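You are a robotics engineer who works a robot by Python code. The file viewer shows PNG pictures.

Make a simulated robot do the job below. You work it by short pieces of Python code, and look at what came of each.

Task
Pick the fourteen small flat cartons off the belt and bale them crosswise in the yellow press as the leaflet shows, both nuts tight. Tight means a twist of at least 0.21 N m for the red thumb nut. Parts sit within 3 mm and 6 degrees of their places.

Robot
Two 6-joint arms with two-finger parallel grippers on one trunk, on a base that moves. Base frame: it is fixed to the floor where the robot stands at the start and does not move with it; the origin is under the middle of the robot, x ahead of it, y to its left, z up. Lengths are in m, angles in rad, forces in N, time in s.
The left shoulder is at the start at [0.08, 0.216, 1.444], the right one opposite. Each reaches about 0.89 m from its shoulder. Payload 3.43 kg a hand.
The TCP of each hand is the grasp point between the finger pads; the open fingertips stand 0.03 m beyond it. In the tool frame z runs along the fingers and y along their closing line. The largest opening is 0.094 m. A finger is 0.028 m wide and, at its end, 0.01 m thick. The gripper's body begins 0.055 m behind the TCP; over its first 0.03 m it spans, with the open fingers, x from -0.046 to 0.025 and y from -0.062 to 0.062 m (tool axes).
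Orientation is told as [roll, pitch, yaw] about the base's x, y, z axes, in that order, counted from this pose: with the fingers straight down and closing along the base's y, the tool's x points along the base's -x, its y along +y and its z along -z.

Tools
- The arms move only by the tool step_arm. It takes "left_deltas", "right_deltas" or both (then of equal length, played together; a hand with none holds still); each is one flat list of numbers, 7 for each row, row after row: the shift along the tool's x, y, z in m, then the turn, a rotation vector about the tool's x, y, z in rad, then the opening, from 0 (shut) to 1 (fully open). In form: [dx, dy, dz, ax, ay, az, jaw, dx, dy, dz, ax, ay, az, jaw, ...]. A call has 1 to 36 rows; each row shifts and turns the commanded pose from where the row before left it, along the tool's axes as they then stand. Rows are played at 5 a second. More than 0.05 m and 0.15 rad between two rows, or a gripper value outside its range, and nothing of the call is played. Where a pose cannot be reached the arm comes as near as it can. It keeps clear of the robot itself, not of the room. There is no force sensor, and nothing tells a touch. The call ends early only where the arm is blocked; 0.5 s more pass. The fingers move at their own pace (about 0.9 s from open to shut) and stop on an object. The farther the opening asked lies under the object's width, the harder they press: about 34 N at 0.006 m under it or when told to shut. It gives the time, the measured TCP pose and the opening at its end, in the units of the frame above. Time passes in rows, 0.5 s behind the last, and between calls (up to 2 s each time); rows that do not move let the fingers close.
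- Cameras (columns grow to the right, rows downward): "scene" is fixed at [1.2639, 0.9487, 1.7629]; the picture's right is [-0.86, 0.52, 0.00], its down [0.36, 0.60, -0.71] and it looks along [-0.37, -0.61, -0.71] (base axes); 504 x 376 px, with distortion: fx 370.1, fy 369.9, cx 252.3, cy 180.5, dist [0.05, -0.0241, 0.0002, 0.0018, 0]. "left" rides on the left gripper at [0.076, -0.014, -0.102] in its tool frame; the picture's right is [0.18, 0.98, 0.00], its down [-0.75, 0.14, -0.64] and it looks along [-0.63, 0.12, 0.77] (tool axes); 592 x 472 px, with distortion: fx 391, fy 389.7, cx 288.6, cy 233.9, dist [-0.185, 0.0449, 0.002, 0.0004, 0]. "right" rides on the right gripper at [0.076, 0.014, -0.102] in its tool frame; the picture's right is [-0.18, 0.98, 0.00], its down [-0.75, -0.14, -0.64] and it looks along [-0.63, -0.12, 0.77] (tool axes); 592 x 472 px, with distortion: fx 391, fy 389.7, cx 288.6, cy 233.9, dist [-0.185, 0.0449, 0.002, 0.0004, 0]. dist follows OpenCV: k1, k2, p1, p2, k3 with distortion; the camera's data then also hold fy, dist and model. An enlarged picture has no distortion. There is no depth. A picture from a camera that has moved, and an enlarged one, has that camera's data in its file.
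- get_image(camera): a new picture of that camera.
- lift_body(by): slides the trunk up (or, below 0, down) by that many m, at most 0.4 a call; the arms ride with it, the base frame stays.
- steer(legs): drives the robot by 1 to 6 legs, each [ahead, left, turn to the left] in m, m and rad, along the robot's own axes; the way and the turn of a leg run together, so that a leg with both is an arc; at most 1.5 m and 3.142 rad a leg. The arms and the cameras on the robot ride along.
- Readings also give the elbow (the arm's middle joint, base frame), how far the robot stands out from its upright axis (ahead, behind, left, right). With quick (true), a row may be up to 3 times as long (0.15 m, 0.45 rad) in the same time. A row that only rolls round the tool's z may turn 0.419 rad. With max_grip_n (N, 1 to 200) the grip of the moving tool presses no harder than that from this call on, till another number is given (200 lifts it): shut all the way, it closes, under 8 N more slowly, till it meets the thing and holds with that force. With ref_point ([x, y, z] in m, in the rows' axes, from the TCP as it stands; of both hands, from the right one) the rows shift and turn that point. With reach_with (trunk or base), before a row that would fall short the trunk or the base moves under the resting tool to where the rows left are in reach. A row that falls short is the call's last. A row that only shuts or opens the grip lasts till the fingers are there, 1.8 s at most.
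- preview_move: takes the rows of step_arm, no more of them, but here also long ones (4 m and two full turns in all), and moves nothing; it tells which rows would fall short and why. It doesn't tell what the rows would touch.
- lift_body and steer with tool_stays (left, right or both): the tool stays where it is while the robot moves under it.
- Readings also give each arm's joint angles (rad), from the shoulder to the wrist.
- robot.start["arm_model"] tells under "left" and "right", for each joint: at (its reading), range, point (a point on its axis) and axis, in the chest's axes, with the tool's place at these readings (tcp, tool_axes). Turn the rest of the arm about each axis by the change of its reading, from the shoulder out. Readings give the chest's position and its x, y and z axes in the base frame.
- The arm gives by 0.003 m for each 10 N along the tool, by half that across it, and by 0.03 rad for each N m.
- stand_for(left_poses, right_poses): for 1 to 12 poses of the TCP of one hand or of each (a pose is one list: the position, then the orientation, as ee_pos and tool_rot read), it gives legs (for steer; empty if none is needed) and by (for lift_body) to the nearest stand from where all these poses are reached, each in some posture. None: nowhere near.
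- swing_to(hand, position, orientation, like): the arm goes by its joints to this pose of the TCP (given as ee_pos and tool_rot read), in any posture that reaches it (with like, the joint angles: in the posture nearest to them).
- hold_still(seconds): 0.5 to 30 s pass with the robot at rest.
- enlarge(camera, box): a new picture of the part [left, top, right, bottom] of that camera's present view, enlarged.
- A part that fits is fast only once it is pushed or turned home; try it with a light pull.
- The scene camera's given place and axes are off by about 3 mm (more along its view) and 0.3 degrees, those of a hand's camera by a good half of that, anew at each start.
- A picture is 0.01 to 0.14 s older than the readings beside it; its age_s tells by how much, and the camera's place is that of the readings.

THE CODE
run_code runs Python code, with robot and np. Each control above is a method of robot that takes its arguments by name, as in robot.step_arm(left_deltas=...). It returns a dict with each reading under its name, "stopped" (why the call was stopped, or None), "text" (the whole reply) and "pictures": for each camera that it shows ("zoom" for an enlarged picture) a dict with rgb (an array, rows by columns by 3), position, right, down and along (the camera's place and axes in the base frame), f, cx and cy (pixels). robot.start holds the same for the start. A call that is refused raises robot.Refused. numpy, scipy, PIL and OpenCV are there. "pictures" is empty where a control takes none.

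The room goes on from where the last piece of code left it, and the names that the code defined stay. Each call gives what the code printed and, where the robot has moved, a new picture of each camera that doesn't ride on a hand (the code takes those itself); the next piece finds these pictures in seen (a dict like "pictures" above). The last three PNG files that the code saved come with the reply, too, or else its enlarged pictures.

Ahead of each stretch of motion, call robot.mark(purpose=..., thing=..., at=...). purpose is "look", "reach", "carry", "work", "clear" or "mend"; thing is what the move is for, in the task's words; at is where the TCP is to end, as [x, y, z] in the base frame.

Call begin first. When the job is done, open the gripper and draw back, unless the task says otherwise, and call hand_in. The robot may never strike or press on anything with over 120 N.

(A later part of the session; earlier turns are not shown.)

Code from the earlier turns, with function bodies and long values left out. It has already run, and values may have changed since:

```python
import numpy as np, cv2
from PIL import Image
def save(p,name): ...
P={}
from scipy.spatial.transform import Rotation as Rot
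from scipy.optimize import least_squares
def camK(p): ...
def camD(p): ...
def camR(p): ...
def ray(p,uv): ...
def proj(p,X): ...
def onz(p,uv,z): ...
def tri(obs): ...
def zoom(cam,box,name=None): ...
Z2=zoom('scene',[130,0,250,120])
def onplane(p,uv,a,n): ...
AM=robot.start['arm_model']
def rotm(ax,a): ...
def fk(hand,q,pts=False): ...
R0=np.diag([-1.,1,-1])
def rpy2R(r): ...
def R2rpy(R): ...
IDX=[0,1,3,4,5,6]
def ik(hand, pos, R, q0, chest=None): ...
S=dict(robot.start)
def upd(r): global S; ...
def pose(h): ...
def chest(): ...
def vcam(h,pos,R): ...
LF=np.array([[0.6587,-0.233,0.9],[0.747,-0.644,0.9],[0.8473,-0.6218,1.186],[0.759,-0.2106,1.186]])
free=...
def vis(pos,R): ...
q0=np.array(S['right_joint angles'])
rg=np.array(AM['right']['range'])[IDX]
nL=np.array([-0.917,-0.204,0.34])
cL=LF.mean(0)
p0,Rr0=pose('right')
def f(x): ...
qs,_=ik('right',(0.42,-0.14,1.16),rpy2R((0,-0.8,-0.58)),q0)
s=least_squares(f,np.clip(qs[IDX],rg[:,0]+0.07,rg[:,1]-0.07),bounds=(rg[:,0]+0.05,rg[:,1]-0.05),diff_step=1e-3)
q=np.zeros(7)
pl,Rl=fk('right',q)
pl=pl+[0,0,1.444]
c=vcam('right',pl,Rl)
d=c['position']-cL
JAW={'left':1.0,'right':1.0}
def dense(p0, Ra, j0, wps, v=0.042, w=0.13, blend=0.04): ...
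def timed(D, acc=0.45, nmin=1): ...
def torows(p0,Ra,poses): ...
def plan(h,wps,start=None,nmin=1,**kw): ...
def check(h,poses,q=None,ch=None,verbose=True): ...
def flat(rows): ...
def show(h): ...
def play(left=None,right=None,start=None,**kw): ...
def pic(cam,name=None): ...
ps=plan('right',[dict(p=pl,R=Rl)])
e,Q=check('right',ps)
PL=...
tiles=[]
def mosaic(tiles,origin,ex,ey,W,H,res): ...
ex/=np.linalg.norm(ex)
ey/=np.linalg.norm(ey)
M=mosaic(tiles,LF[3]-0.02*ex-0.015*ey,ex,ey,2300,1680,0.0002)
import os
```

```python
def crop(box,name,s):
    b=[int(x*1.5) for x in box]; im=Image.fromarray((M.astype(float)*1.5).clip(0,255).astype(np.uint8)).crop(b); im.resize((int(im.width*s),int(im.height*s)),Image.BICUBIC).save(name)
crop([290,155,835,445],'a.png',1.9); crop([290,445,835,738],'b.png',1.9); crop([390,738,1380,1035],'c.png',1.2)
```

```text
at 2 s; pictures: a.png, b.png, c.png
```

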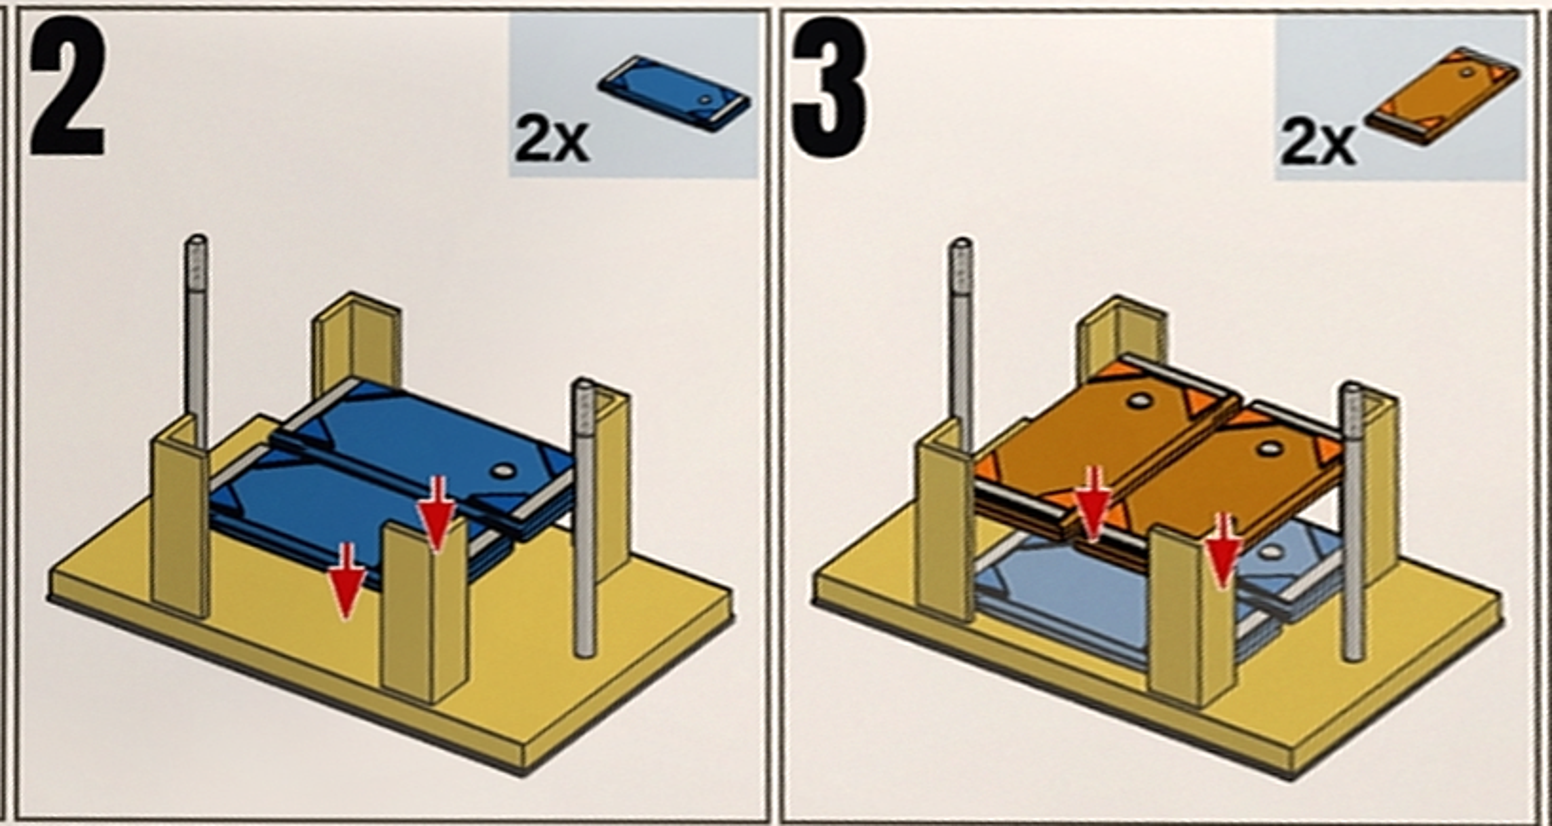

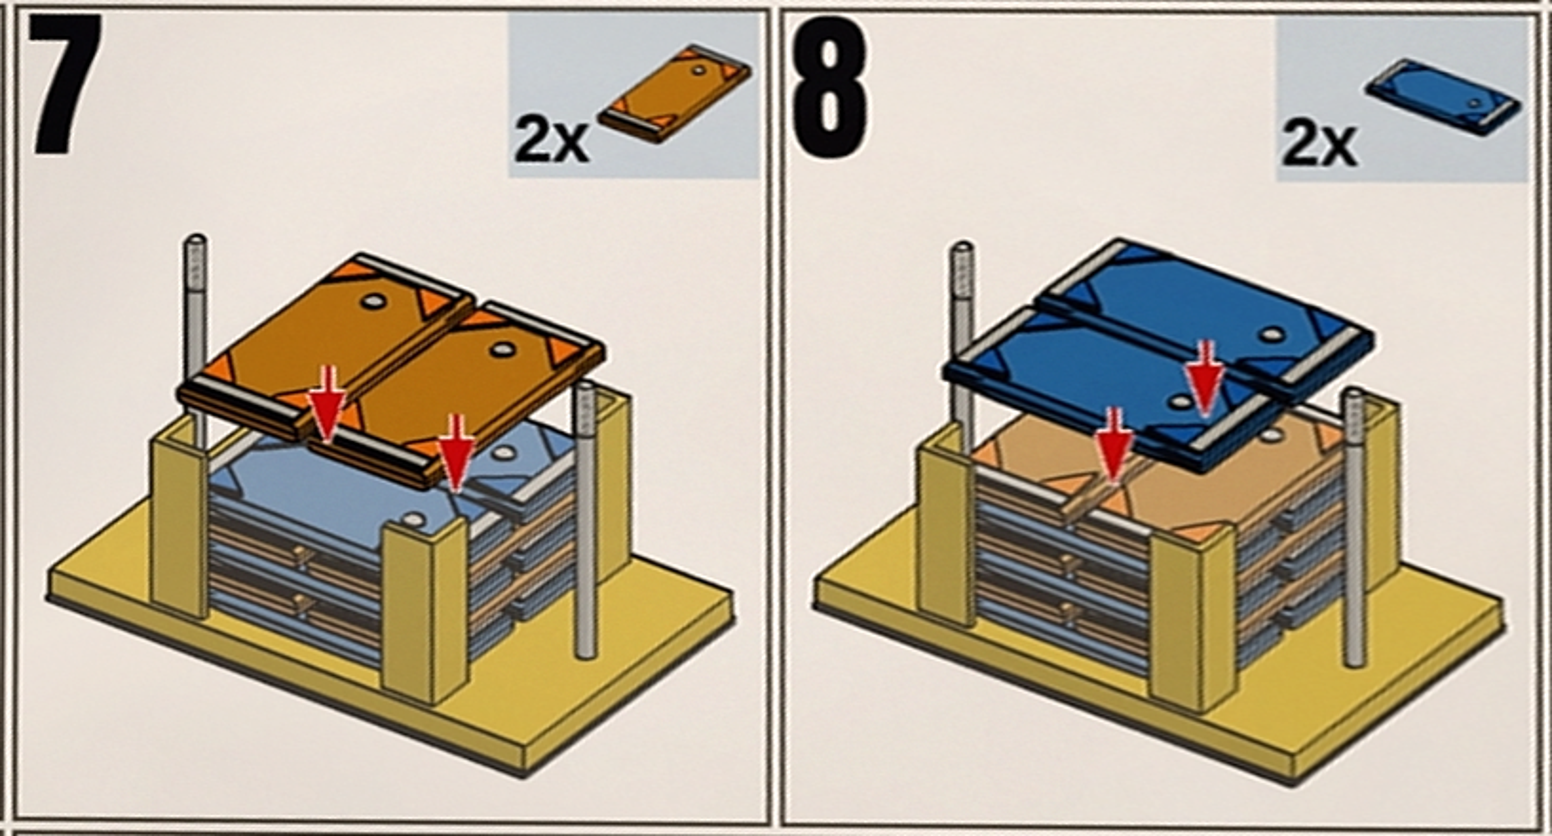

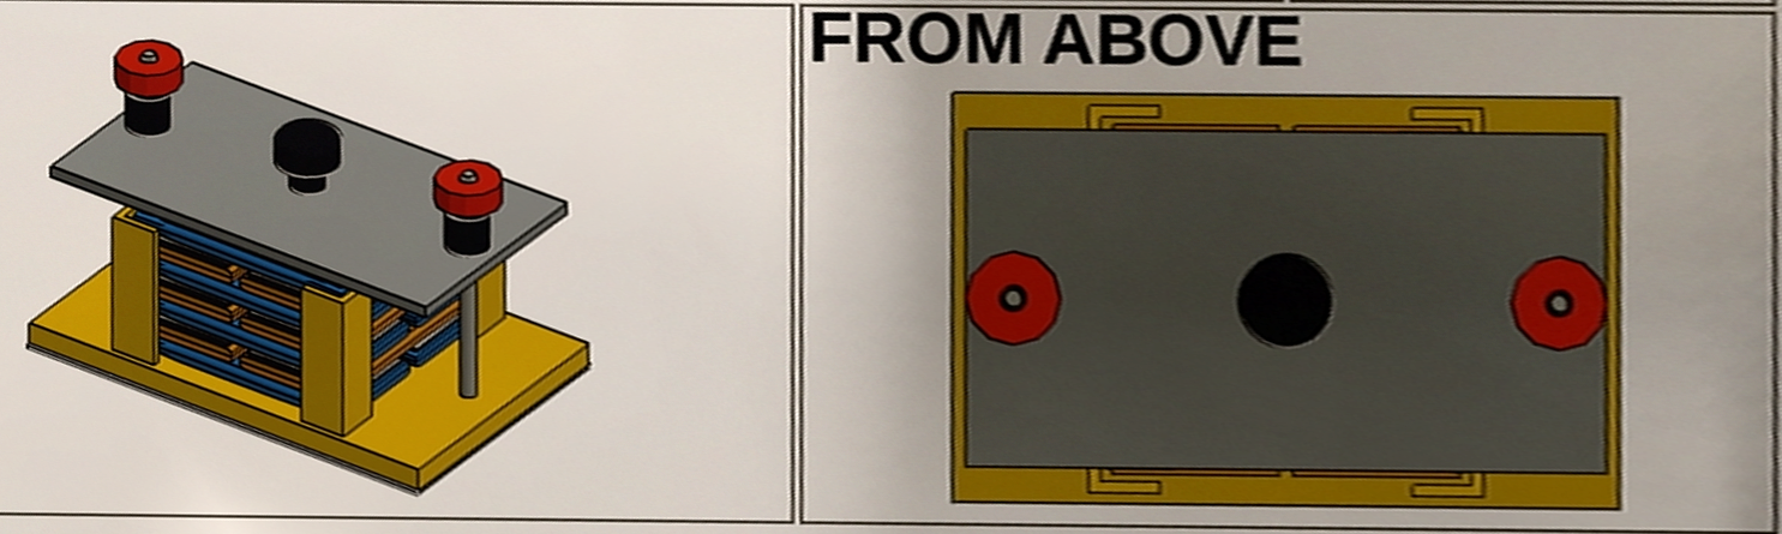

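```python
TH=np.radians(12.4); U=np.array([np.cos(TH),np.sin(TH),0]); V=np.array([-np.sin(TH),np.cos(TH),0]); EZ=np.array([0,0,1.])
def uv_(X): X=np.array(X,float); return np.stack([X@U,X@V,X@EZ],-1)
def xyz(u,v,z): return u*U+v*V+z*EZ
print('legs',uv_(onz(P['left'],(447,47),0.0)),uv_(onz(P['right'],[(152,98),(57,82)],0.0)))
print('ledge near edge',uv_(onz(P['left'],[(20,212),(300,203),(580,205)],0.9)),uv_(onz(P['right'],[(190,210),(380,143),(580,75)],0.9)))
print('ledge far edge',uv_(onz(P['scene'],[(108,55),(252,152),(480,312)],0.9)))
stiles=[]
for y in range(95,330,48):
    for x in range(40,340,66):
        stiles.append(zoom('scene',[x,y,x+84,y+63]))
# map: columns = -v (robot's right to the right), rows = -u
res=0.0008
MB=mosaic(stiles,xyz(1.32,0.55,0.709),-V,-U,1950,700,res)
Image.fromarray(MB).save('a.png')
zoom('scene',[300,0,504,215],'b.png')
zoom('scene',[375,95,450,185],'c.png')
```

```text
legs [0.7031 0.7885 0.    ] [[ 0.6849 -0.6034  0.    ]
 [ 0.5065 -0.8424  0.    ]]
ledge near edge [[0.5867 0.1615 0.9   ]
 [0.5881 0.3578 0.9   ]
 [0.593  0.5562 0.9   ]] [[ 0.5901 -0.1943  0.9   ]
 [ 0.5914 -0.0693  0.9   ]
 [ 0.5899  0.0505  0.9   ]]
ledge far edge [[ 0.7529 -1.105   0.9   ]
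 [ 0.7419 -0.0802  0.9   ]
 [ 0.7532  0.7258  0.9   ]]
at 2 s; pictures: a.png, b.png, c.png
```

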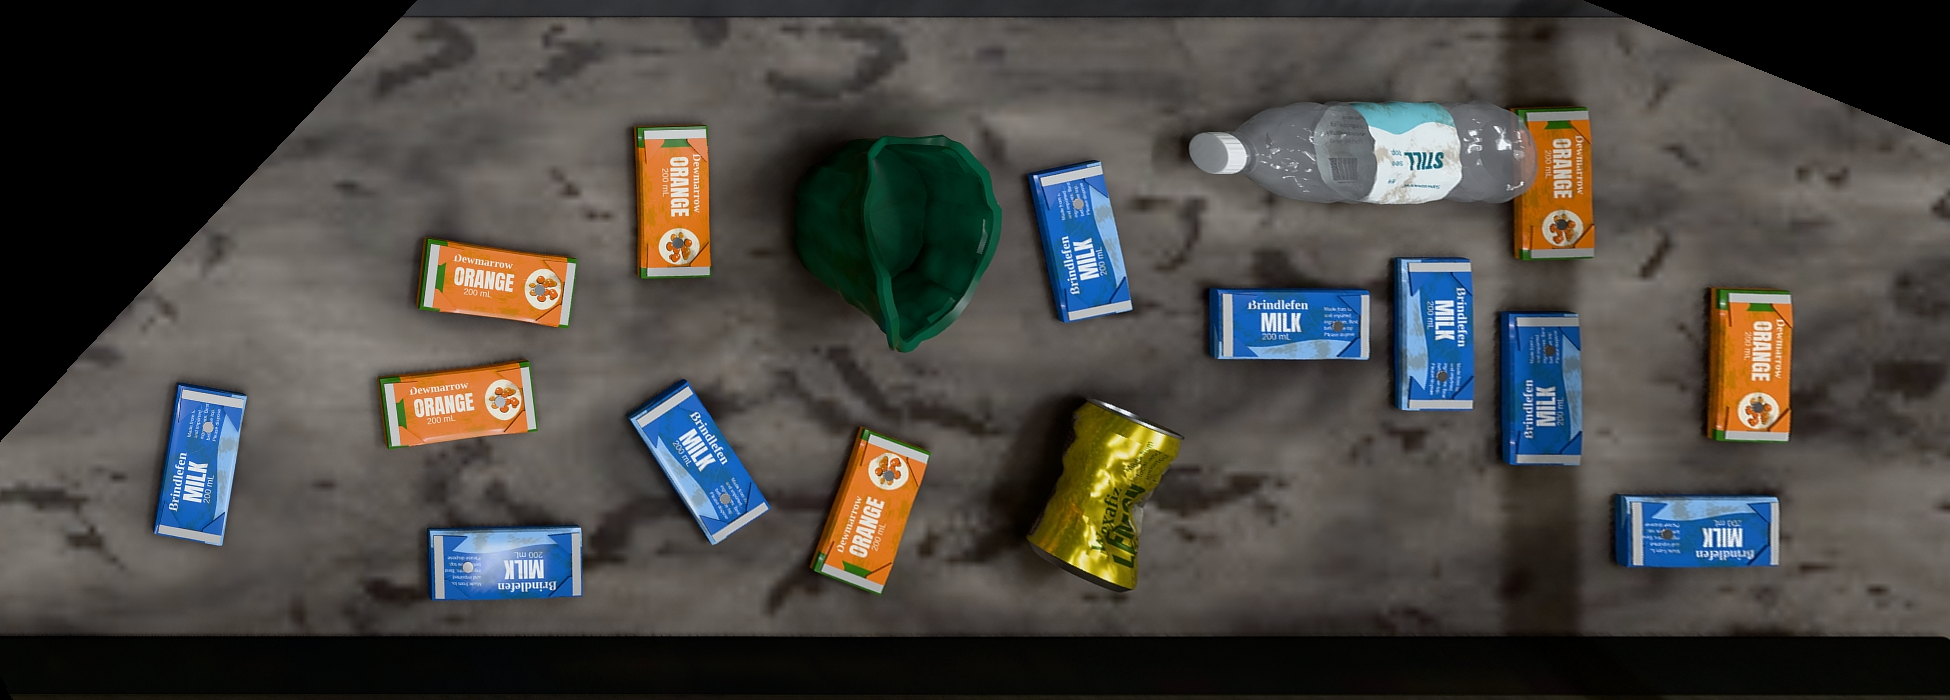

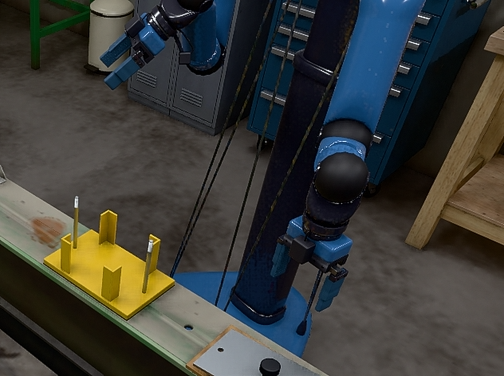

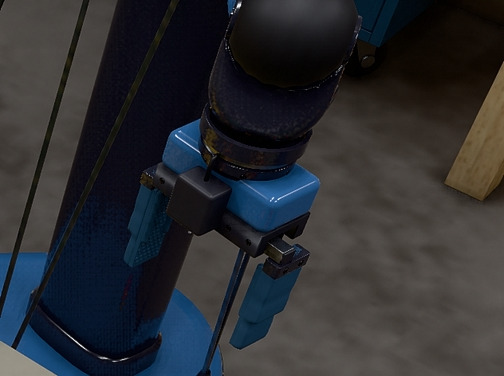

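```python
G=zoom('scene',[0,0,170,128],'a.png')
b=onz(Z2,(110,218),0.9); print('post foot',uv_(b))
print('post top',uv_(onplane(Z2,(78,60),b,V)))
print('bar',[uv_(onplane(P['scene'],x,b,V)) for x in [(133,21),(60,43),(0,61),(114,38),(0,75)]])
print('leaflet',uv_(LF))
for z in(0.1,0.2,0.3): print(z,onz(P['scene'],[(327,158),(345,155),(395,167),(404,185),(400,197),(375,178)],z))
for lp in [[(0.8,0.5)]]: pass
Rd=lambda yaw: [0,0,float(yaw)]
for name,(u,v) in dict(O5=(1.174,-0.695),O6=(1.029,-0.852),B4=(1.128,-0.315),O3=(1.159,0.012)).items():
    try:
        r=robot.stand_for(right_poses=[[*map(float,xyz(u,v,0.735)),0,0,TH]]); print(name,r['text'])
    except Exception as e: print(name,e)
```

```text
post foot [ 0.6992 -0.8552  0.9   ]
post top [ 0.695  -0.8552  1.1305]
bar [array([ 0.7032, -0.8552,  1.1244]), array([ 1.0175, -0.8552,  1.1257]), array([ 1.2318, -0.8552,  1.1262]), array([ 0.8045, -0.8552,  1.0818]), array([ 1.2529, -0.8552,  1.0802])]
leaflet [[ 0.5933 -0.369   0.9   ]
 [ 0.5913 -0.7894  0.9   ]
 [ 0.694  -0.7892  1.186 ]
 [ 0.6961 -0.3687  1.186 ]]
0.1 [[-0.144  -0.4073  0.1   ]
 [-0.268  -0.3683  0.1   ]
 [-0.4657 -0.1078  0.1   ]
 [-0.3892  0.0393  0.1   ]
 [-0.2911  0.099   0.1   ]
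 [-0.2809 -0.0989  0.1   ]]
0.2 [[-0.0594 -0.3258  0.2   ]
 [-0.1759 -0.2891  0.2   ]
 [-0.3616 -0.0443  0.2   ]
 [-0.2898  0.094   0.2   ]
 [-0.1976  0.1501  0.2   ]
 [-0.188  -0.0359  0.2   ]]
0.3 [[ 0.0253 -0.2442  0.3   ]
 [-0.0838 -0.2099  0.3   ]
 [-0.2576  0.0192  0.3   ]
 [-0.1903  0.1487  0.3   ]
 [-0.104   0.2012  0.3   ]
 [-0.0951  0.0271  0.3   ]]
O5 legs: None
by: None
O6 legs: [[0.45, -0.225, 0.0], [0.0, 0.0, 0.524]]
by: -0.4
B4 legs: [[0.45, -0.15, 0.0], [0.0, 0.0, 1.047]]
by: -0.3
O3 legs: [[0.375, 0.225, 0.0], [0.0, 0.0, 1.047]]
by: -0.3
at 2 s; pictures: scene, a.png
```

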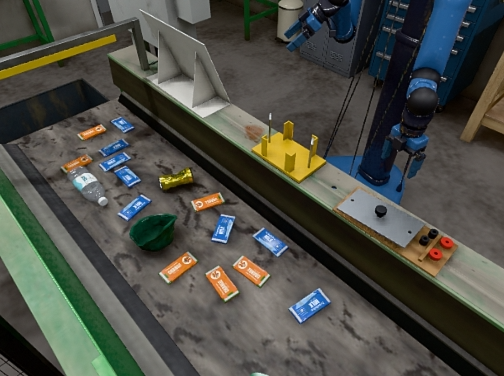

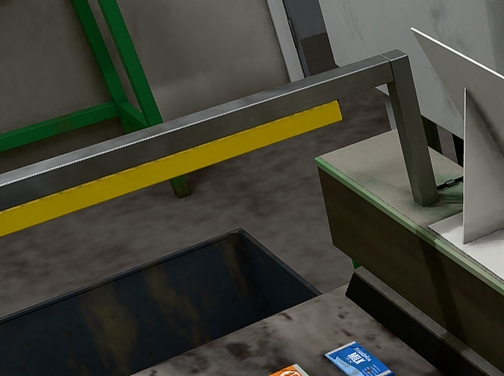

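```python
a=zoom('left',[120,50,250,153],'a.png'); print('litter',uv_(onz(P['left'],[(178,84),(168,96),(188,96)],0.0)))
zoom('right',[90,0,330,190],'b.png')
zoom('scene',[310,100,430,210],'c.png')
def sf(h,u,v,z=0.735,yaw=0,pitch=0):
    r=robot.stand_for(**{h+'_poses':[[*map(float,xyz(u,v,z)),0,float(pitch),float(TH+yaw)]]})
    if r.get('legs'):
        l=np.array(r['legs']); X=np.r_[l[0,:2],0]; print(h,u,v,'-> base uv',uv_(X)[:2].round(3),'turn',l[:,2].sum(),'by',r['by'],r['legs'])
    else: print(h,u,v,r['text'].replace('\n',' '))
for u in (1.0,1.1,1.2,1.25,1.3,1.4): sf('right',u,-0.1)
for v in (1.0,1.2,1.3,1.4,1.6): sf('left',0.1,v,yaw=np.pi/2)
sf('left',1.174,-0.695); sf('right',1.174,-0.695,pitch=-0.5); sf('right',1.15,-0.695)
```

```text
litter [[ 0.7939  0.0271  0.    ]
 [ 0.828  -0.0095  0.    ]
 [ 0.8324  0.0504  0.    ]]
right 1.0 -0.1 -> base uv [0.472 0.05 ] turn 0.262 by -0.2 [[0.45, 0.15, 0.0], [0.0, 0.0, 0.262]]
right 1.1 -0.1 -> base uv [ 0.456 -0.023] turn 0.524 by -0.3 [[0.45, 0.075, 0.0], [0.0, 0.0, 0.524]]
right 1.2 -0.1 -> base uv [ 0.44  -0.097] turn 1.571 by -0.3 [[0.45, 0.0, 0.0], [0.0, 0.0, 1.571]]
right 1.25 -0.1 -> base uv [ 0.44  -0.097] turn 1.571 by -0.3 [[0.45, 0.0, 0.0], [0.0, 0.0, 1.571]]
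right 1.3 -0.1 -> base uv [ 0.44  -0.097] turn 1.571 by -0.4 [[0.45, 0.0, 0.0], [0.0, 0.0, 1.571]]
right 1.4 -0.1 legs: None by: None
left 0.1 1.0 -> base uv [0.007 0.382] turn 0.0 by -0.2 [[-0.075, 0.375, 0.0]]
left 0.1 1.2 -> base uv [-0.107  0.561] turn 0.0 by -0.2 [[-0.225, 0.525, 0.0]]
left 0.1 1.3 -> base uv [-0.002  0.691] turn 0.0 by -0.2 [[-0.15, 0.675, 0.0]]
left 0.1 1.4 -> base uv [-0.075  0.708] turn 0.0 by -0.3 [[-0.225, 0.675, 0.0]]
left 0.1 1.6 -> base uv [-0.01   1.001] turn 0.0 by -0.2 [[-0.225, 0.975, 0.0]]
left 1.174 -0.695 -> base uv [ 0.359 -0.463] turn -1.047 by -0.4 [[0.45, -0.375, 0.0], [0.0, 0.0, -1.047]]
right 1.174 -0.695 -> base uv [ 0.391 -0.316] turn 0.524 by -0.5 [[0.45, -0.225, 0.0], [0.0, 0.0, 0.524]]
right 1.15 -0.695 legs: None by: None
at 2 s; pictures: scene, a.png, b.png, c.png
```

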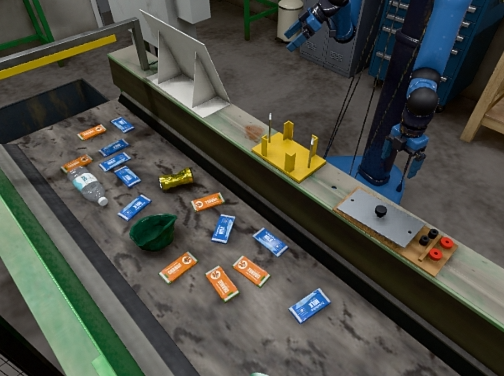

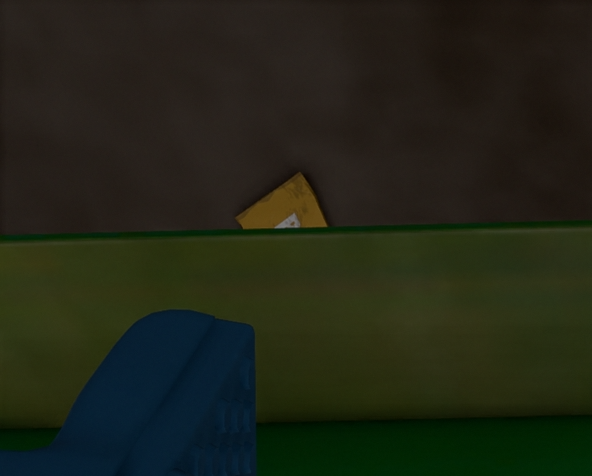

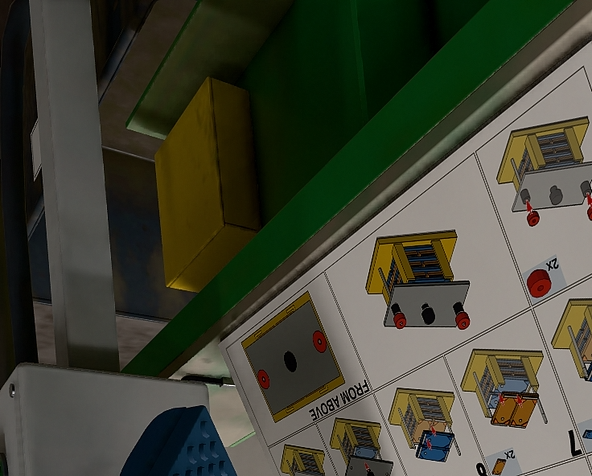

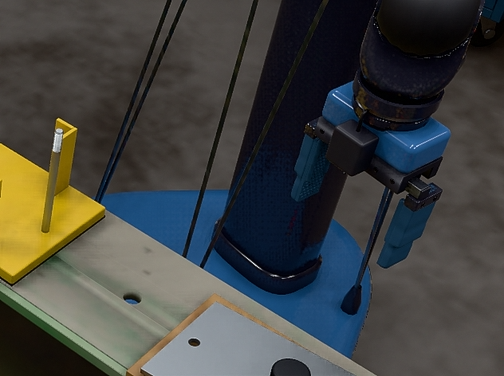

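```python
Cz=zoom('scene',[310,100,430,210])
for z in (0.1,0.15,0.2,0.25,0.3,0.35):
    print(z,onz(Cz,[(351,300),(92,222),(162,348),(283,292),(218,245),(322,262),(110,193),(372,280)],z)[:,:2].round(3).tolist())
Bz=zoom('scene',[300,0,460,120],'a.png')
for uv in [(185,255),(248,0),(200,267),(325,0)]:
    print(uv,onplane(Cz,uv,np.zeros(3),np.array([0,1.,0])))
```

```text
0.1 [[-0.344, 0.04], [-0.073, -0.369], [0.028, -0.047], [-0.253, -0.038], [-0.237, -0.194], [-0.372, -0.058], [-0.157, -0.417], [-0.416, 0.024]]
0.15 [[-0.296, 0.068], [-0.033, -0.329], [0.066, -0.017], [-0.207, -0.009], [-0.192, -0.159], [-0.323, -0.028], [-0.115, -0.376], [-0.366, 0.052]]
0.2 [[-0.247, 0.095], [0.007, -0.289], [0.103, 0.013], [-0.162, 0.021], [-0.147, -0.125], [-0.274, 0.002], [-0.072, -0.335], [-0.315, 0.08]]
0.25 [[-0.199, 0.122], [0.048, -0.25], [0.14, 0.042], [-0.116, 0.051], [-0.102, -0.091], [-0.225, 0.033], [-0.029, -0.294], [-0.265, 0.107]]
0.3 [[-0.151, 0.15], [0.088, -0.21], [0.177, 0.072], [-0.07, 0.08], [-0.057, -0.056], [-0.176, 0.063], [0.014, -0.253], [-0.214, 0.135]]
0.35 [[-0.102, 0.177], [0.128, -0.171], [0.214, 0.102], [-0.025, 0.11], [-0.012, -0.022], [-0.126, 0.093], [0.056, -0.212], [-0.164, 0.163]]
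(185, 255) [0.0893 0.     0.396 ]
(248, 0) [0.0938 0.     0.8564]
(200, 267) [0.0463 0.     0.3481]
(325, 0) [-0.0635  0.      0.8044]
at 2 s; pictures: a.png
```

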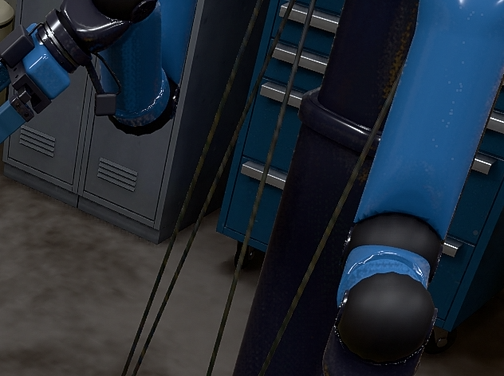

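```python
for vv in (-0.78,-0.82): print(vv,[uv_(onplane(PL,x,xyz(0,vv,0),V)).round(3).tolist() for x in [(90,145),(165,147),(100,300),(180,215),(165,22),(152,78)]])
L1,L2,L3=0.3643,0.3197,0.205; OA,OB=0.102,-0.116
RG=np.array(AM['left']['range'])
def Rz(a): c,s=np.cos(a),np.sin(a); return np.array([[c,-s,0],[s,c,0],[0,0,1.]])
def Ry(a): c,s=np.cos(a),np.sin(a); return np.array([[c,0,s],[0,1,0],[-s,0,c]])
def Rx(a): c,s=np.cos(a),np.sin(a); return np.array([[1,0,0],[0,c,-s],[0,s,c]])
def wrap(a): return (a+np.pi)%(2*np.pi)-np.pi
def aik(h,pos,R,ch):
    # analytic IK, non-flipped wrist; any frame, ch=(x,y,heading,z) in the same frame
    sg=1 if h=='left' else -1
    Sh=np.array([ch[0],ch[1],ch[3]])+Rz(ch[2])@np.array([0.0797,0.2156*sg,0])
    W=pos-L3*R[:,2]; d=W-Sh; az=np.arctan2(d[1],d[0]); r=np.hypot(d[0],d[1]); D=np.hypot(r,d[2])
    c=np.clip((D*D-L1*L1-L2*L2)/(2*L1*L2),-1,1); g=np.arccos(c)
    a1=np.arctan2(r,-d[2])-np.arctan2(L2*np.sin(g),L1+L2*np.cos(g)); q2=a1-OA; q4=g+OA-OB
    F=Rz(az)@Ry(-(q2+q4)); Mx=F.T@R@R0.T     # = Rz(q5) Ry(-q6) Rz(q7)
    q6=-np.arccos(np.clip(Mx[2,2],-1,1)); q5=np.arctan2(Mx[1,2],Mx[0,2]); q7=np.arctan2(Mx[2,1],-Mx[2,0])
    q=np.array([sg*wrap(az-ch[2]),q2,0,q4,sg*q5*-1,q6,q7])
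    e=Rz(az); pl=lambda a,l: e@np.array([np.sin(a)*l,0,-np.cos(a)*l])
    geo=dict(S=Sh,E=Sh+pl(a1,L1),W=W,U=Sh+pl(q2,0.35),F=W-pl(q2+q4,0.30),D=D)
    return q,geo
for h in('left','right'):
    print(aik(h,*pose(h),chest())[0],S[h+'_joint angles'])
```

```text
-0.78 [[0.457, -0.78, 0.936], [0.594, -0.78, 0.928], [0.459, -0.78, 1.194], [0.614, -0.78, 1.057], [0.606, -0.78, 0.654], [0.575, -0.78, 0.79]]
-0.82 [[0.467, -0.82, 0.922], [0.612, -0.82, 0.913], [0.468, -0.82, 1.195], [0.633, -0.82, 1.05], [0.624, -0.82, 0.623], [0.591, -0.82, 0.767]]
[ 0.5947  0.246   0.      1.7617  0.0015 -2.0044 -0.5954] [0.595, 0.25, 0.0, 1.763, 0.0, -2.009, -0.595]
[-0.6271 -0.0002  0.      2.4324  0.781  -1.9226 -0.6672] [-0.628, 0.002, 0.0, 2.433, -0.78, -1.925, 0.665]
at 2 s; pictures: none, as the robot has not moved
```

```python
_aik=aik
def aik(h,pos,R,ch):
    q,g=_aik(h,pos,R,ch); sg=1 if h=='left' else -1
    q[4]=-q[4]; q[6]=sg*q[6]; return q,g
for h in('left','right'): print(aik(h,*pose(h),chest())[0],S[h+'_joint angles'])
# all in belt frame (u,v,z)
BOX=dict(ledge=([0.59,-1.11,0.5],[0.755,2,0.90]),press=([0.60,-0.085,0.9],[0.74,0.14,0.992]),rod1=([0.664,-0.07,0.9],[0.676,-0.057,1.04]),rod2=([0.664,0.115,0.9],[0.676,0.127,1.04]),
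 tray=([0.60,0.28,0.9],[0.755,0.61,0.955]),bar=([0.68,-0.90,1.05],[1.6,-0.852,1.135]),barpost=([0.675,-0.90,0.9],[0.72,-0.852,1.13]),ctrl=([0.44,-1.15,0.9],[0.63,-0.79,1.3]),
 bottle=([1.16,-0.635,0.7],[1.24,-0.39,0.775]),pot=([1.06,-0.19,0.7],[1.22,-0.05,0.79]),can=([0.86,-0.37,0.7],[1.0,-0.26,0.765]),far=([1.36,-1.2,0.7],[1.6,2,0.92]))
BL=np.array([b[0] for b in BOX.values()]);BH=np.array([b[1] for b in BOX.values()]);BN=list(BOX)+['leaflet']
LP=np.array([(0.588,0.9),(0.745,0.9),(0.735,0.92),(0.70,1.188),(0.692,1.188)])
def d_leaf(X):
    Pp=X[:,[0,2]]; dm=np.full(len(X),9.); ins=np.ones(len(X),bool)
    for i in range(len(LP)):
        a,b=LP[i],LP[(i+1)%len(LP)]; e=b-a; t=np.clip((Pp-a)@e/(e@e),0,1); dm=np.minimum(dm,np.linalg.norm(Pp-a-t[:,None]*e,axis=1))
        ins&=(e[0]*(Pp-a)[:,1]-e[1]*(Pp-a)[:,0])>=0
    dm[ins]=0; dv=np.maximum(np.maximum(-0.792-X[:,1],X[:,1]+0.366),0); return np.hypot(dm,dv)
def d_env(X):
    d=np.linalg.norm(np.maximum(np.maximum(BL[None]-X[:,None],X[:,None]-BH[None]),0),axis=2); return np.c_[d,d_leaf(X)]
TT=np.linspace(0,1,8)[:,None]
def spheres(h,pos,R,g,hand=True):
    sy=-0.014 if h=='left' else 0.014
    X=[g['S'][None],g['S']+TT*(g['U']-g['S']),g['E'][None],g['F']+TT*(g['W']-g['F'])]; r=[0.08]+[0.068]*8+[0.06]+[0.05]*8
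    if hand:
        H=np.array([[0,0,-0.15],[0,0,-0.11],[-0.01,0.035,-0.08],[-0.01,-0.035,-0.08],[0.08,sy,-0.108]]); X.append(pos+H@R.T); r+=[0.045,0.045,0.036,0.036,0.025]
    return np.vstack(X),np.array(r)
def clear(h,pos,R,ch):
    q,g=aik(h,pos,R,ch); X,r=spheres(h,pos,R,g); d=d_env(X)-r[:,None]; i=np.unravel_index(d.argmin(),d.shape)
    return d.min(),BN[i[1]],i[0],q,g
def base_clear(ch):
    c=np.array(ch[:2]); return min(np.linalg.norm(c-[0.685,-0.603])-0.05,np.linalg.norm(c-[0.70,0.79])-0.05,np.linalg.norm(c-[0.5,-0.84])-0.08)-0.335
def mp(c,r): return np.array([1.32-r*0.0008,0.55-c*0.0008])
CT={'B1':((202,463),(208,427)),'B2':((506,562),(468,567)),'B3':((699,461),(724,497)),'B4':((1081,240),(1078,203)),'B5':((1292,323),(1338,326)),'B6':((1437,333),(1442,376)),'B7':((1545,388),(1549,350)),'B8':((1700,531),(1667,534)),
    'O1':((497,281),(540,290)),'O2':((459,403),(501,399)),'O3':((673,201),(678,243)),'O4':((875,511),(887,471)),'O5':((1556,183),(1561,226)),'O6':((1752,364),(1758,409))}
ANG={'B1':-7.5,'B2':90.5,'B3':-148.5,'B4':8.5,'B5':-90,'B6':-179.5,'B7':0,'B8':89.5,'O1':-97,'O2':-84,'O3':-178.5,'O4':-19.5,'O5':-178,'O6':180}
CP={k:np.r_[mp(*v[0]),np.radians(ANG[k])] for k,v in CT.items()}
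def toolR(yaw,tilt=0): return Rz(yaw)@Ry(-tilt)@R0
import itertools
def best(name,h,umax=0.42,tilts=(0,),offs=(0,),heads=np.radians(np.arange(-90,91,15)),top=2):
    c=CP[name]; res=[]
    for flip in (0,np.pi):
      yaw=wrap(c[2]+flip)
      for tl in tilts:
       for of in offs:
        R=toolR(yaw,tl); pos=np.r_[c[:2]-of*np.array([np.cos(yaw),np.sin(yaw)]),0.704]-0.03*R[:,2]
        for hd in heads:
         for bv in np.arange(-0.65,0.5,0.05):
          for bu in (umax,umax-0.08):
           if base_clear((bu,bv))<0.02: continue
           sg=1 if h=='left' else -1; Sh=np.array([bu,bv,0])+Rz(hd)@[0.08,0.2156*sg,0]; W=pos-L3*R[:,2]; r=np.hypot(*(W-Sh)[:2])
           if r>0.668: continue
           for Dd in (0.672,0.65):
            if r>Dd: continue
            z=min(W[2]+np.sqrt(Dd**2-r*r),1.5)
            d,nm,i,q,g=clear(h,pos,R,(bu,bv,hd,z))
            if abs(q[0])<1.8 and q[5]>-1.98 and abs(q[6])<2.9: res.append((round(d,3),nm,int(i),round(bu,2),round(bv,2),round(np.degrees(hd)),round(z,3),round(np.degrees(yaw)),round(tl,2),of))
    res.sort(key=lambda x:-x[0]); return res[:top]
for n in ['B4','B5','B6','B7','B8','O5','O6']:
    for h in('left','right'): print(n,h,best(n,h,top=1))
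```

```text
[ 0.5947  0.246   0.      1.7617 -0.0015 -2.0044 -0.5954] [0.595, 0.25, 0.0, 1.763, 0.0, -2.009, -0.595]
[-0.6271 -0.0002  0.      2.4324 -0.781  -1.9226  0.6672] [-0.628, 0.002, 0.0, 2.433, -0.78, -1.925, 0.665]
B4 left [(np.float64(0.03), 'bottle', 20, 0.42, np.float64(-0.15), -90, np.float64(1.388), -172, 0, 0)]
B4 right [(np.float64(0.03), 'bottle', 20, 0.42, np.float64(-0.05), 15, np.float64(1.278), -172, 0, 0)]
B5 left [(np.float64(0.038), 'bottle', 20, 0.42, np.float64(-0.1), -90, np.float64(1.361), -90, 0, 0)]
B5 right [(np.float64(0.038), 'bottle', 20, 0.42, np.float64(0.05), 30, np.float64(1.232), -90, 0, 0)]
B6 left [(np.float64(0.032), 'leaflet', 7, 0.42, np.float64(-0.1), -75, np.float64(1.182), -180, 0, 0)]
B6 right [(np.float64(0.014), 'leaflet', 7, 0.42, np.float64(-0.05), 45, np.float64(1.195), -180, 0, 0)]
B7 left [(np.float64(-0.015), 'leaflet', 6, 0.42, np.float64(-0.15), -75, np.float64(1.177), 0, 0, 0)]
B7 right [(np.float64(-0.028), 'ledge', 7, 0.42, np.float64(-0.05), 45, np.float64(1.062), 0, 0, 0)]
B8 left [(np.float64(-0.055), 'leaflet', 9, 0.34, np.float64(-0.35), -60, np.float64(1.247), 90, 0, 0)]
B8 right [(np.float64(-0.05), 'leaflet', 10, 0.34, np.float64(-0.35), -30, np.float64(1.15), 90, 0, 0)]
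O5 left [(np.float64(-0.058), 'leaflet', 3, 0.42, np.float64(-0.25), -90, np.float64(1.109), -178, 0, 0)]
O5 right [(np.float64(-0.046), 'leaflet', 3, 0.42, np.float64(-0.25), 60, np.float64(1.033), -178, 0, 0)]
O6 left [(np.float64(-0.061), 'leaflet', 4, 0.42, np.float64(-0.25), -90, np.float64(1.097), -180, 0, 0)]
O6 right [(np.float64(-0.058), 'leaflet', 5, 0.42, np.float64(-0.25), 30, np.float64(1.18), -180, 0, 0)]
at 2 s; pictures: none, as the robot has not moved
```

```python
import time
def fmt(x): return [tuple(float(a) if not isinstance(a,str) else a for a in y) for y in x]
t0=time.time()
for um in (0.42,0.50,0.58):
  for n in ['B7','B8','O5','O6']:
    for tl in (0,0.35,0.7):
        print(um,n,tl,*[ (h,fmt(best(n,h,umax=um,tilts=(tl,),offs=(0.02,),top=1))) for h in('left','right')])
print(time.time()-t0)
```

```text
0.42 B7 0 ('left', [(-0.012, 'leaflet', 6.0, 0.42, -0.15, -75.0, 1.144, -180.0, 0.0, 0.02)]) ('right', [(-0.026, 'leaflet', 7.0, 0.42, -0.05, 45.0, 1.112, 0.0, 0.0, 0.02)])
0.42 B7 0.35 ('left', [(-0.019, 'leaflet', 5.0, 0.42, -0.2, -75.0, 1.077, -180.0, 0.35, 0.02)]) ('right', [(-0.037, 'leaflet', 5.0, 0.42, -0.15, 45.0, 1.087, -180.0, 0.35, 0.02)])
0.42 B7 0.7 ('left', [(-0.052, 'leaflet', 9.0, 0.42, -0.15, -90.0, 1.3, 0.0, 0.7, 0.02)]) ('right', [(-0.05, 'ledge', 11.0, 0.34, -0.35, -60.0, 0.986, 0.0, 0.7, 0.02)])
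0.42 B8 0 ('left', [(-0.055, 'leaflet', 9.0, 0.34, -0.35, -75.0, 1.351, -90.0, 0.0, 0.02)]) ('right', [(-0.05, 'leaflet', 10.0, 0.34, -0.35, -15.0, 1.261, 90.0, 0.0, 0.02)])
0.42 B8 0.35 ('left', [(-0.045, 'leaflet', 7.0, 0.42, -0.1, -75.0, 1.136, -90.0, 0.35, 0.02)]) ('right', [(-0.05, 'leaflet', 11.0, 0.34, -0.35, -30.0, 1.208, -90.0, 0.35, 0.02)])
0.42 B8 0.7 ('left', [(-0.028, 'leaflet', 8.0, 0.42, -0.15, -60.0, 1.217, -90.0, 0.7, 0.02)]) ('right', [(-0.047, 'leaflet', 9.0, 0.42, 0.05, 30.0, 1.145, -90.0, 0.7, 0.02)])
0.42 O5 0 ('left', [(-0.04, 'leaflet', 4.0, 0.42, -0.25, -75.0, 1.07, 2.0, 0.0, 0.02)]) ('right', [(-0.044, 'leaflet', 3.0, 0.42, -0.25, 60.0, 1.109, 2.0, 0.0, 0.02)])
0.42 O5 0.35 ('left', [(-0.025, 'leaflet', 5.0, 0.42, -0.2, -75.0, 1.135, 2.0, 0.35, 0.02)]) ('right', [(-0.045, 'leaflet', 5.0, 0.42, -0.15, 45.0, 1.148, 2.0, 0.35, 0.02)])
0.42 O5 0.7 ('left', [(-0.028, 'leaflet', 6.0, 0.42, -0.15, -75.0, 1.1, 2.0, 0.7, 0.02)]) ('right', [(-0.046, 'leaflet', 6.0, 0.42, -0.1, 45.0, 1.123, 2.0, 0.7, 0.02)])
0.42 O6 0 ('left', [(-0.063, 'leaflet', 2.0, 0.42, -0.25, -90.0, 1.14, 0.0, 0.0, 0.02)]) ('right', [(-0.06, 'leaflet', 5.0, 0.42, -0.25, 45.0, 1.166, 0.0, 0.0, 0.02)])
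0.42 O6 0.35 ('left', [(-0.059, 'leaflet', 5.0, 0.34, -0.3, -90.0, 1.225, 0.0, 0.35, 0.02)]) ('right', [(-0.054, 'leaflet', 6.0, 0.34, -0.3, 45.0, 1.241, 0.0, 0.35, 0.02)])
0.42 O6 0.7 ('left', [(-0.066, 'leaflet', 7.0, 0.42, -0.25, -75.0, 1.151, 0.0, 0.7, 0.02)]) ('right', [(-0.05, 'leaflet', 11.0, 0.34, -0.35, -30.0, 1.143, 0.0, 0.7, 0.02)])
0.5 B7 0 ('left', [(0.048, 'rod1', 0.0, 0.5, -0.1, -75.0, 1.145, -180.0, 0.0, 0.02)]) ('right', [(0.025, 'leaflet', 5.0, 0.5, -0.1, 45.0, 1.269, -180.0, 0.0, 0.02)])
0.5 B7 0.35 ('left', [(0.024, 'bottle', 22.0, 0.5, -0.15, -90.0, 1.221, -180.0, 0.35, 0.02)]) ('right', [(0.033, 'leaflet', 5.0, 0.5, -0.1, 45.0, 1.149, -180.0, 0.35, 0.02)])
0.5 B7 0.7 ('left', [(-0.018, 'leaflet', 8.0, 0.5, -0.2, -75.0, 1.357, 0.0, 0.7, 0.02)]) ('right', [(-0.05, 'ledge', 11.0, 0.5, -0.2, -75.0, 1.109, 0.0, 0.7, 0.02)])
0.5 B8 0 ('left', [(-0.008, 'leaflet', 5.0, 0.5, -0.2, -75.0, 1.256, -90.0, 0.0, 0.02)]) ('right', [(-0.035, 'leaflet', 6.0, 0.5, -0.2, 30.0, 1.394, -90.0, 0.0, 0.02)])
0.5 B8 0.35 ('left', [(0.004, 'leaflet', 7.0, 0.5, -0.1, -75.0, 1.204, -90.0, 0.35, 0.02)]) ('right', [(-0.031, 'leaflet', 7.0, 0.5, 0.0, 30.0, 1.22, -90.0, 0.35, 0.02)])
0.5 B8 0.7 ('left', [(0.013, 'leaflet', 8.0, 0.5, -0.1, -75.0, 1.279, -90.0, 0.7, 0.02)]) ('right', [(-0.01, 'leaflet', 8.0, 0.5, 0.05, 30.0, 1.215, -90.0, 0.7, 0.02)])
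0.5 O5 0 ('left', [(0.01, 'bottle', 21.0, 0.5, -0.15, -90.0, 1.027, -178.0, 0.0, 0.02)]) ('right', [(0.01, 'bottle', 21.0, 0.5, -0.15, 45.0, 1.065, -178.0, 0.0, 0.02)])
0.5 O5 0.35 ('left', [(0.021, 'bottle', 20.0, 0.5, -0.15, -90.0, 1.248, 2.0, 0.35, 0.02)]) ('right', [(0.021, 'bottle', 20.0, 0.5, -0.1, 45.0, 1.183, 2.0, 0.35, 0.02)])
0.5 O5 0.7 ('left', [(0.028, 'leaflet', 6.0, 0.5, -0.15, -75.0, 1.195, 2.0, 0.7, 0.02)]) ('right', [(0.0, 'leaflet', 5.0, 0.5, -0.15, 45.0, 1.282, 2.0, 0.7, 0.02)])
0.5 O6 0 ('left', [(-0.027, 'leaflet', 3.0, 0.5, -0.2, -90.0, 1.136, 0.0, 0.0, 0.02)]) ('right', [(-0.056, 'leaflet', 2.0, 0.5, -0.2, 30.0, 1.233, 0.0, 0.0, 0.02)])
0.5 O6 0.35 ('left', [(-0.023, 'leaflet', 4.0, 0.5, -0.2, -75.0, 1.046, 0.0, 0.35, 0.02)]) ('right', [(-0.049, 'leaflet', 4.0, 0.5, -0.2, 30.0, 1.29, 0.0, 0.35, 0.02)])
0.5 O6 0.7 ('left', [(-0.038, 'leaflet', 4.0, 0.5, -0.2, -90.0, 1.207, 0.0, 0.7, 0.02)]) ('right', [(-0.058, 'leaflet', 9.0, 0.5, -0.2, 15.0, 1.28, 0.0, 0.7, 0.02)])
0.58 B7 0 ('left', [(0.092, 'leaflet', 7.0, 0.58, -0.1, -75.0, 1.256, 0.0, 0.0, 0.02)]) ('right', [(0.067, 'leaflet', 6.0, 0.58, 0.0, 30.0, 1.233, -180.0, 0.0, 0.02)])
0.58 B7 0.35 ('left', [(0.064, 'leaflet', 8.0, 0.58, -0.2, -75.0, 1.4, 0.0, 0.35, 0.02)]) ('right', [(0.048, 'bottle', 22.0, 0.58, -0.2, 30.0, 1.385, -180.0, 0.35, 0.02)])
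0.58 B7 0.7 ('left', [(0.031, 'ledge', 16.0, 0.58, -0.2, -75.0, 1.368, 0.0, 0.7, 0.02)]) ('right', [(0.029, 'bottle', 19.0, 0.58, -0.1, 30.0, 1.165, -180.0, 0.7, 0.02)])
0.58 B8 0 ('left', [(0.055, 'leaflet', 6.0, 0.58, -0.2, -75.0, 1.287, -90.0, 0.0, 0.02)]) ('right', [(0.025, 'leaflet', 6.0, 0.58, -0.2, 30.0, 1.425, -90.0, 0.0, 0.02)])
0.58 B8 0.35 ('left', [(0.058, 'leaflet', 8.0, 0.58, -0.2, -75.0, 1.379, -90.0, 0.35, 0.02)]) ('right', [(0.024, 'leaflet', 8.0, 0.58, -0.2, 30.0, 1.473, -90.0, 0.35, 0.02)])
0.58 B8 0.7 ('left', [(0.06, 'leaflet', 8.0, 0.58, -0.1, -75.0, 1.304, -90.0, 0.7, 0.02)]) ('right', [(0.022, 'leaflet', 8.0, 0.58, -0.05, 30.0, 1.37, -90.0, 0.7, 0.02)])
0.58 O5 0 ('left', [(0.01, 'bottle', 21.0, 0.58, -0.2, -90.0, 1.288, -178.0, 0.0, 0.02)]) ('right', [(0.01, 'bottle', 21.0, 0.58, -0.05, 15.0, 1.05, -178.0, 0.0, 0.02)])
0.58 O5 0.35 ('left', [(0.021, 'bottle', 20.0, 0.58, -0.2, -90.0, 1.372, 2.0, 0.35, 0.02)]) ('right', [(0.021, 'bottle', 20.0, 0.58, -0.2, 15.0, 1.4, 2.0, 0.35, 0.02)])
0.58 O5 0.7 ('left', [(0.043, 'bottle', 20.0, 0.58, -0.2, -90.0, 1.365, 2.0, 0.7, 0.02)]) ('right', [(0.043, 'bottle', 20.0, 0.58, -0.05, 30.0, 1.254, 2.0, 0.7, 0.02)])
0.58 O6 0 ('left', [(0.056, 'leaflet', 4.0, 0.58, -0.2, -75.0, 1.06, 0.0, 0.0, 0.02)]) ('right', [(0.027, 'leaflet', 3.0, 0.58, -0.2, 30.0, 1.304, 0.0, 0.0, 0.02)])
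0.58 O6 0.35 ('left', [(0.046, 'ledge', 8.0, 0.58, -0.2, -75.0, 1.126, 0.0, 0.35, 0.02)]) ('right', [(0.021, 'leaflet', 4.0, 0.58, -0.2, 30.0, 1.334, 0.0, 0.35, 0.02)])
0.58 O6 0.7 ('left', [(0.025, 'leaflet', 8.0, 0.58, -0.2, -90.0, 1.232, 0.0, 0.7, 0.02)]) ('right', [(-0.027, 'leaflet', 5.0, 0.58, -0.2, 15.0, 1.348, 0.0, 0.7, 0.02)])
8.284396171569824
at 2 s; pictures: none, as the robot has not moved
```

```python
Bz=zoom('right',[90,0,330,190])
def ray2(p,uv):
    o=uv_(p['position']); d=uv_(ray(p,uv)); return o[[0,2]],d[[0,2]]/np.linalg.norm(d[[0,2]])
def x2(a,b):
    t=np.linalg.solve(np.c_[a[1],-b[1]],b[0]-a[0]); return a[0]+t[0]*a[1]
print('flange edge',x2(ray2(P['left'],(296,92)),ray2(Bz,(128,125))),x2(ray2(P['left'],(296,92)),ray2(Bz,(193,2))),x2(ray2(P['right'],(296,72)),ray2(Bz,(193,2))))
print('flange inner',x2(ray2(P['left'],(296,137)),ray2(Bz,(290,5))))
print('lip bottom',x2(ray2(P['left'],(296,174)),ray2(Bz,(490,2))),x2(ray2(P['left'],(296,174)),ray2(Bz,(262,228))))
print('lip top',x2(ray2(P['left'],(296,200)),ray2(Bz,(575,2))))
tl=[zoom('scene',[x,y,x+84,y+63]) for y in (0,50,100,150) for x in (310,375)]
c0=P['scene']; o=np.array(c0['position'])+c0['along']
Mw=mosaic(tl,o+c0['right']*(312-252.3)/370+c0['down']*(0-180.5)/370,c0['right'],c0['down'],800,1200,1/370/5.6)
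Image.fromarray((255*(Mw/255.)**0.6).astype(np.uint8)).save('a.png')
```

```text
flange edge [0.6772 0.4459] [0.6909 0.4074] [0.6532 0.4819]
flange inner [0.7693 0.4333]
lip bottom [0.6108 0.8273] [0.6187 0.8144]
lip top [0.6034 0.8749]
at 2 s; pictures: a.png
```

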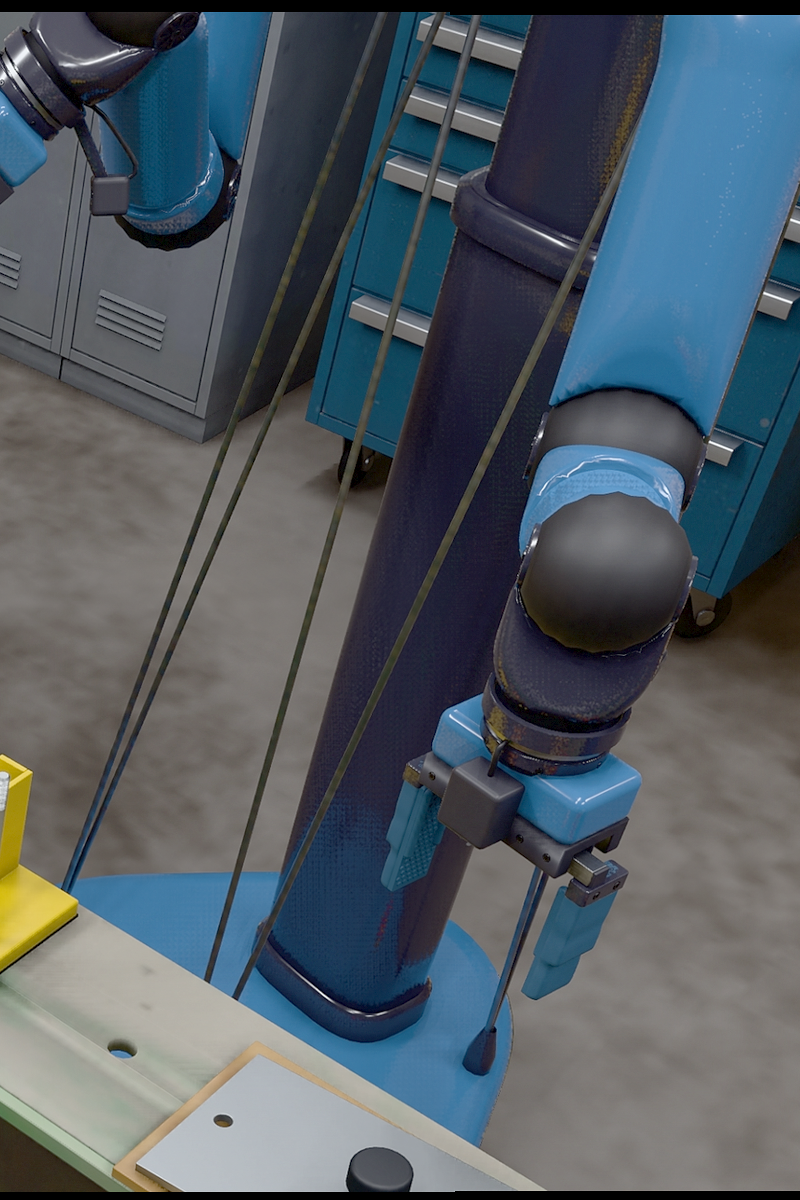

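```python
cw=dict(position=c0['position'],right=c0['right'],down=c0['down'],along=c0['along'],f=370*5.6,cx=-(312-252.3)*5.6,cy=180.5*5.6)
EY=np.array([0,1.,0])
for uv in [(527,225),(346,965),(590,30)]: print('column',onplane(cw,uv,np.zeros(3),EY))
for z in (0.25,0.3,0.35):
    X=onz(cw,[(80,878),(150,873),(220,872),(278,872),(448,920),(480,945),(503,985),(513,1030),(508,1080),(485,1138)],z)
    print(z,[(round(float(np.hypot(*x[:2])),3),round(float(np.degrees(np.arctan2(x[1],x[0]))))) for x in X])
    print('   collar',onz(cw,[(258,965),(300,1010),(360,1042),(400,1035),(428,1003)],z)[:,:2].round(3).tolist(),'anchor',onz(cw,(478,1063),z).round(3))
def line(a,b): return np.cross([*a,1.],[*b,1.])
W_=[line((64,890),(383,14)),line((68,893),(440,14)),line((208,982),(474,18)),line((236,998),(640,122))]
for i,j in((0,1),(2,3),(1,2)):
    x=np.cross(W_[i],W_[j]); x=x[:2]/x[2]; print(i,j,x,[onz(cw,x,z).round(3) for z in(0.3,0.35,1.5)])
print('vertical vanishing',proj(cw,np.array(cw['position'])+[0,0,-1.]))
```

```text
column [-0.0494 -0.      1.097 ]
column [-0.1149  0.      0.3125]
column [-0.0542  0.      1.2339]
0.25 [(0.297, -94), (0.279, -110), (0.276, -126), (0.288, -139), (0.322, -174), (0.319, 178), (0.301, 167), (0.278, 155), (0.255, 139), (0.239, 119)]
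   collar [[-0.095, -0.089], [-0.085, -0.016], [-0.105, 0.05], [-0.147, 0.064], [-0.206, 0.045]] anchor [-0.186  0.134  0.25 ]
0.3 [(0.255, -85), (0.228, -102), (0.217, -122), (0.227, -138), (0.267, -179), (0.27, 171), (0.26, 158), (0.249, 144), (0.241, 127), (0.244, 107)]
   collar [[-0.05, -0.055], [-0.041, 0.016], [-0.06, 0.08], [-0.101, 0.093], [-0.158, 0.075]] anchor [-0.138  0.161  0.3  ]
0.35 [(0.223, -74), (0.182, -91), (0.161, -115), (0.165, -136), (0.217, 172), (0.227, 161), (0.228, 147), (0.231, 131), (0.238, 114), (0.259, 95)]
   collar [[-0.005, -0.02], [0.004, 0.048], [-0.015, 0.11], [-0.054, 0.123], [-0.109, 0.105]] anchor [-0.09   0.188  0.35 ]
0 1 [ 31.5044 979.2356] [array([ 0.162, -0.158,  0.3  ]), array([ 0.2 , -0.12,  0.35]), array([1.066, 0.75 , 1.5  ])]
2 3 [ 155.3033 1172.976 ] [array([0.225, 0.107, 0.3  ]), array([0.261, 0.135, 0.35 ]), array([1.077, 0.797, 1.5  ])]
1 2 [ 540.8741 -224.3557] [array([-3.631, -2.931,  0.3  ]), array([-3.464, -2.798,  0.35 ]), array([0.384, 0.252, 1.5  ])]
vertical vanishing [-334.2749 3094.4723]
at 2 s; pictures: none, as the robot has not moved
```

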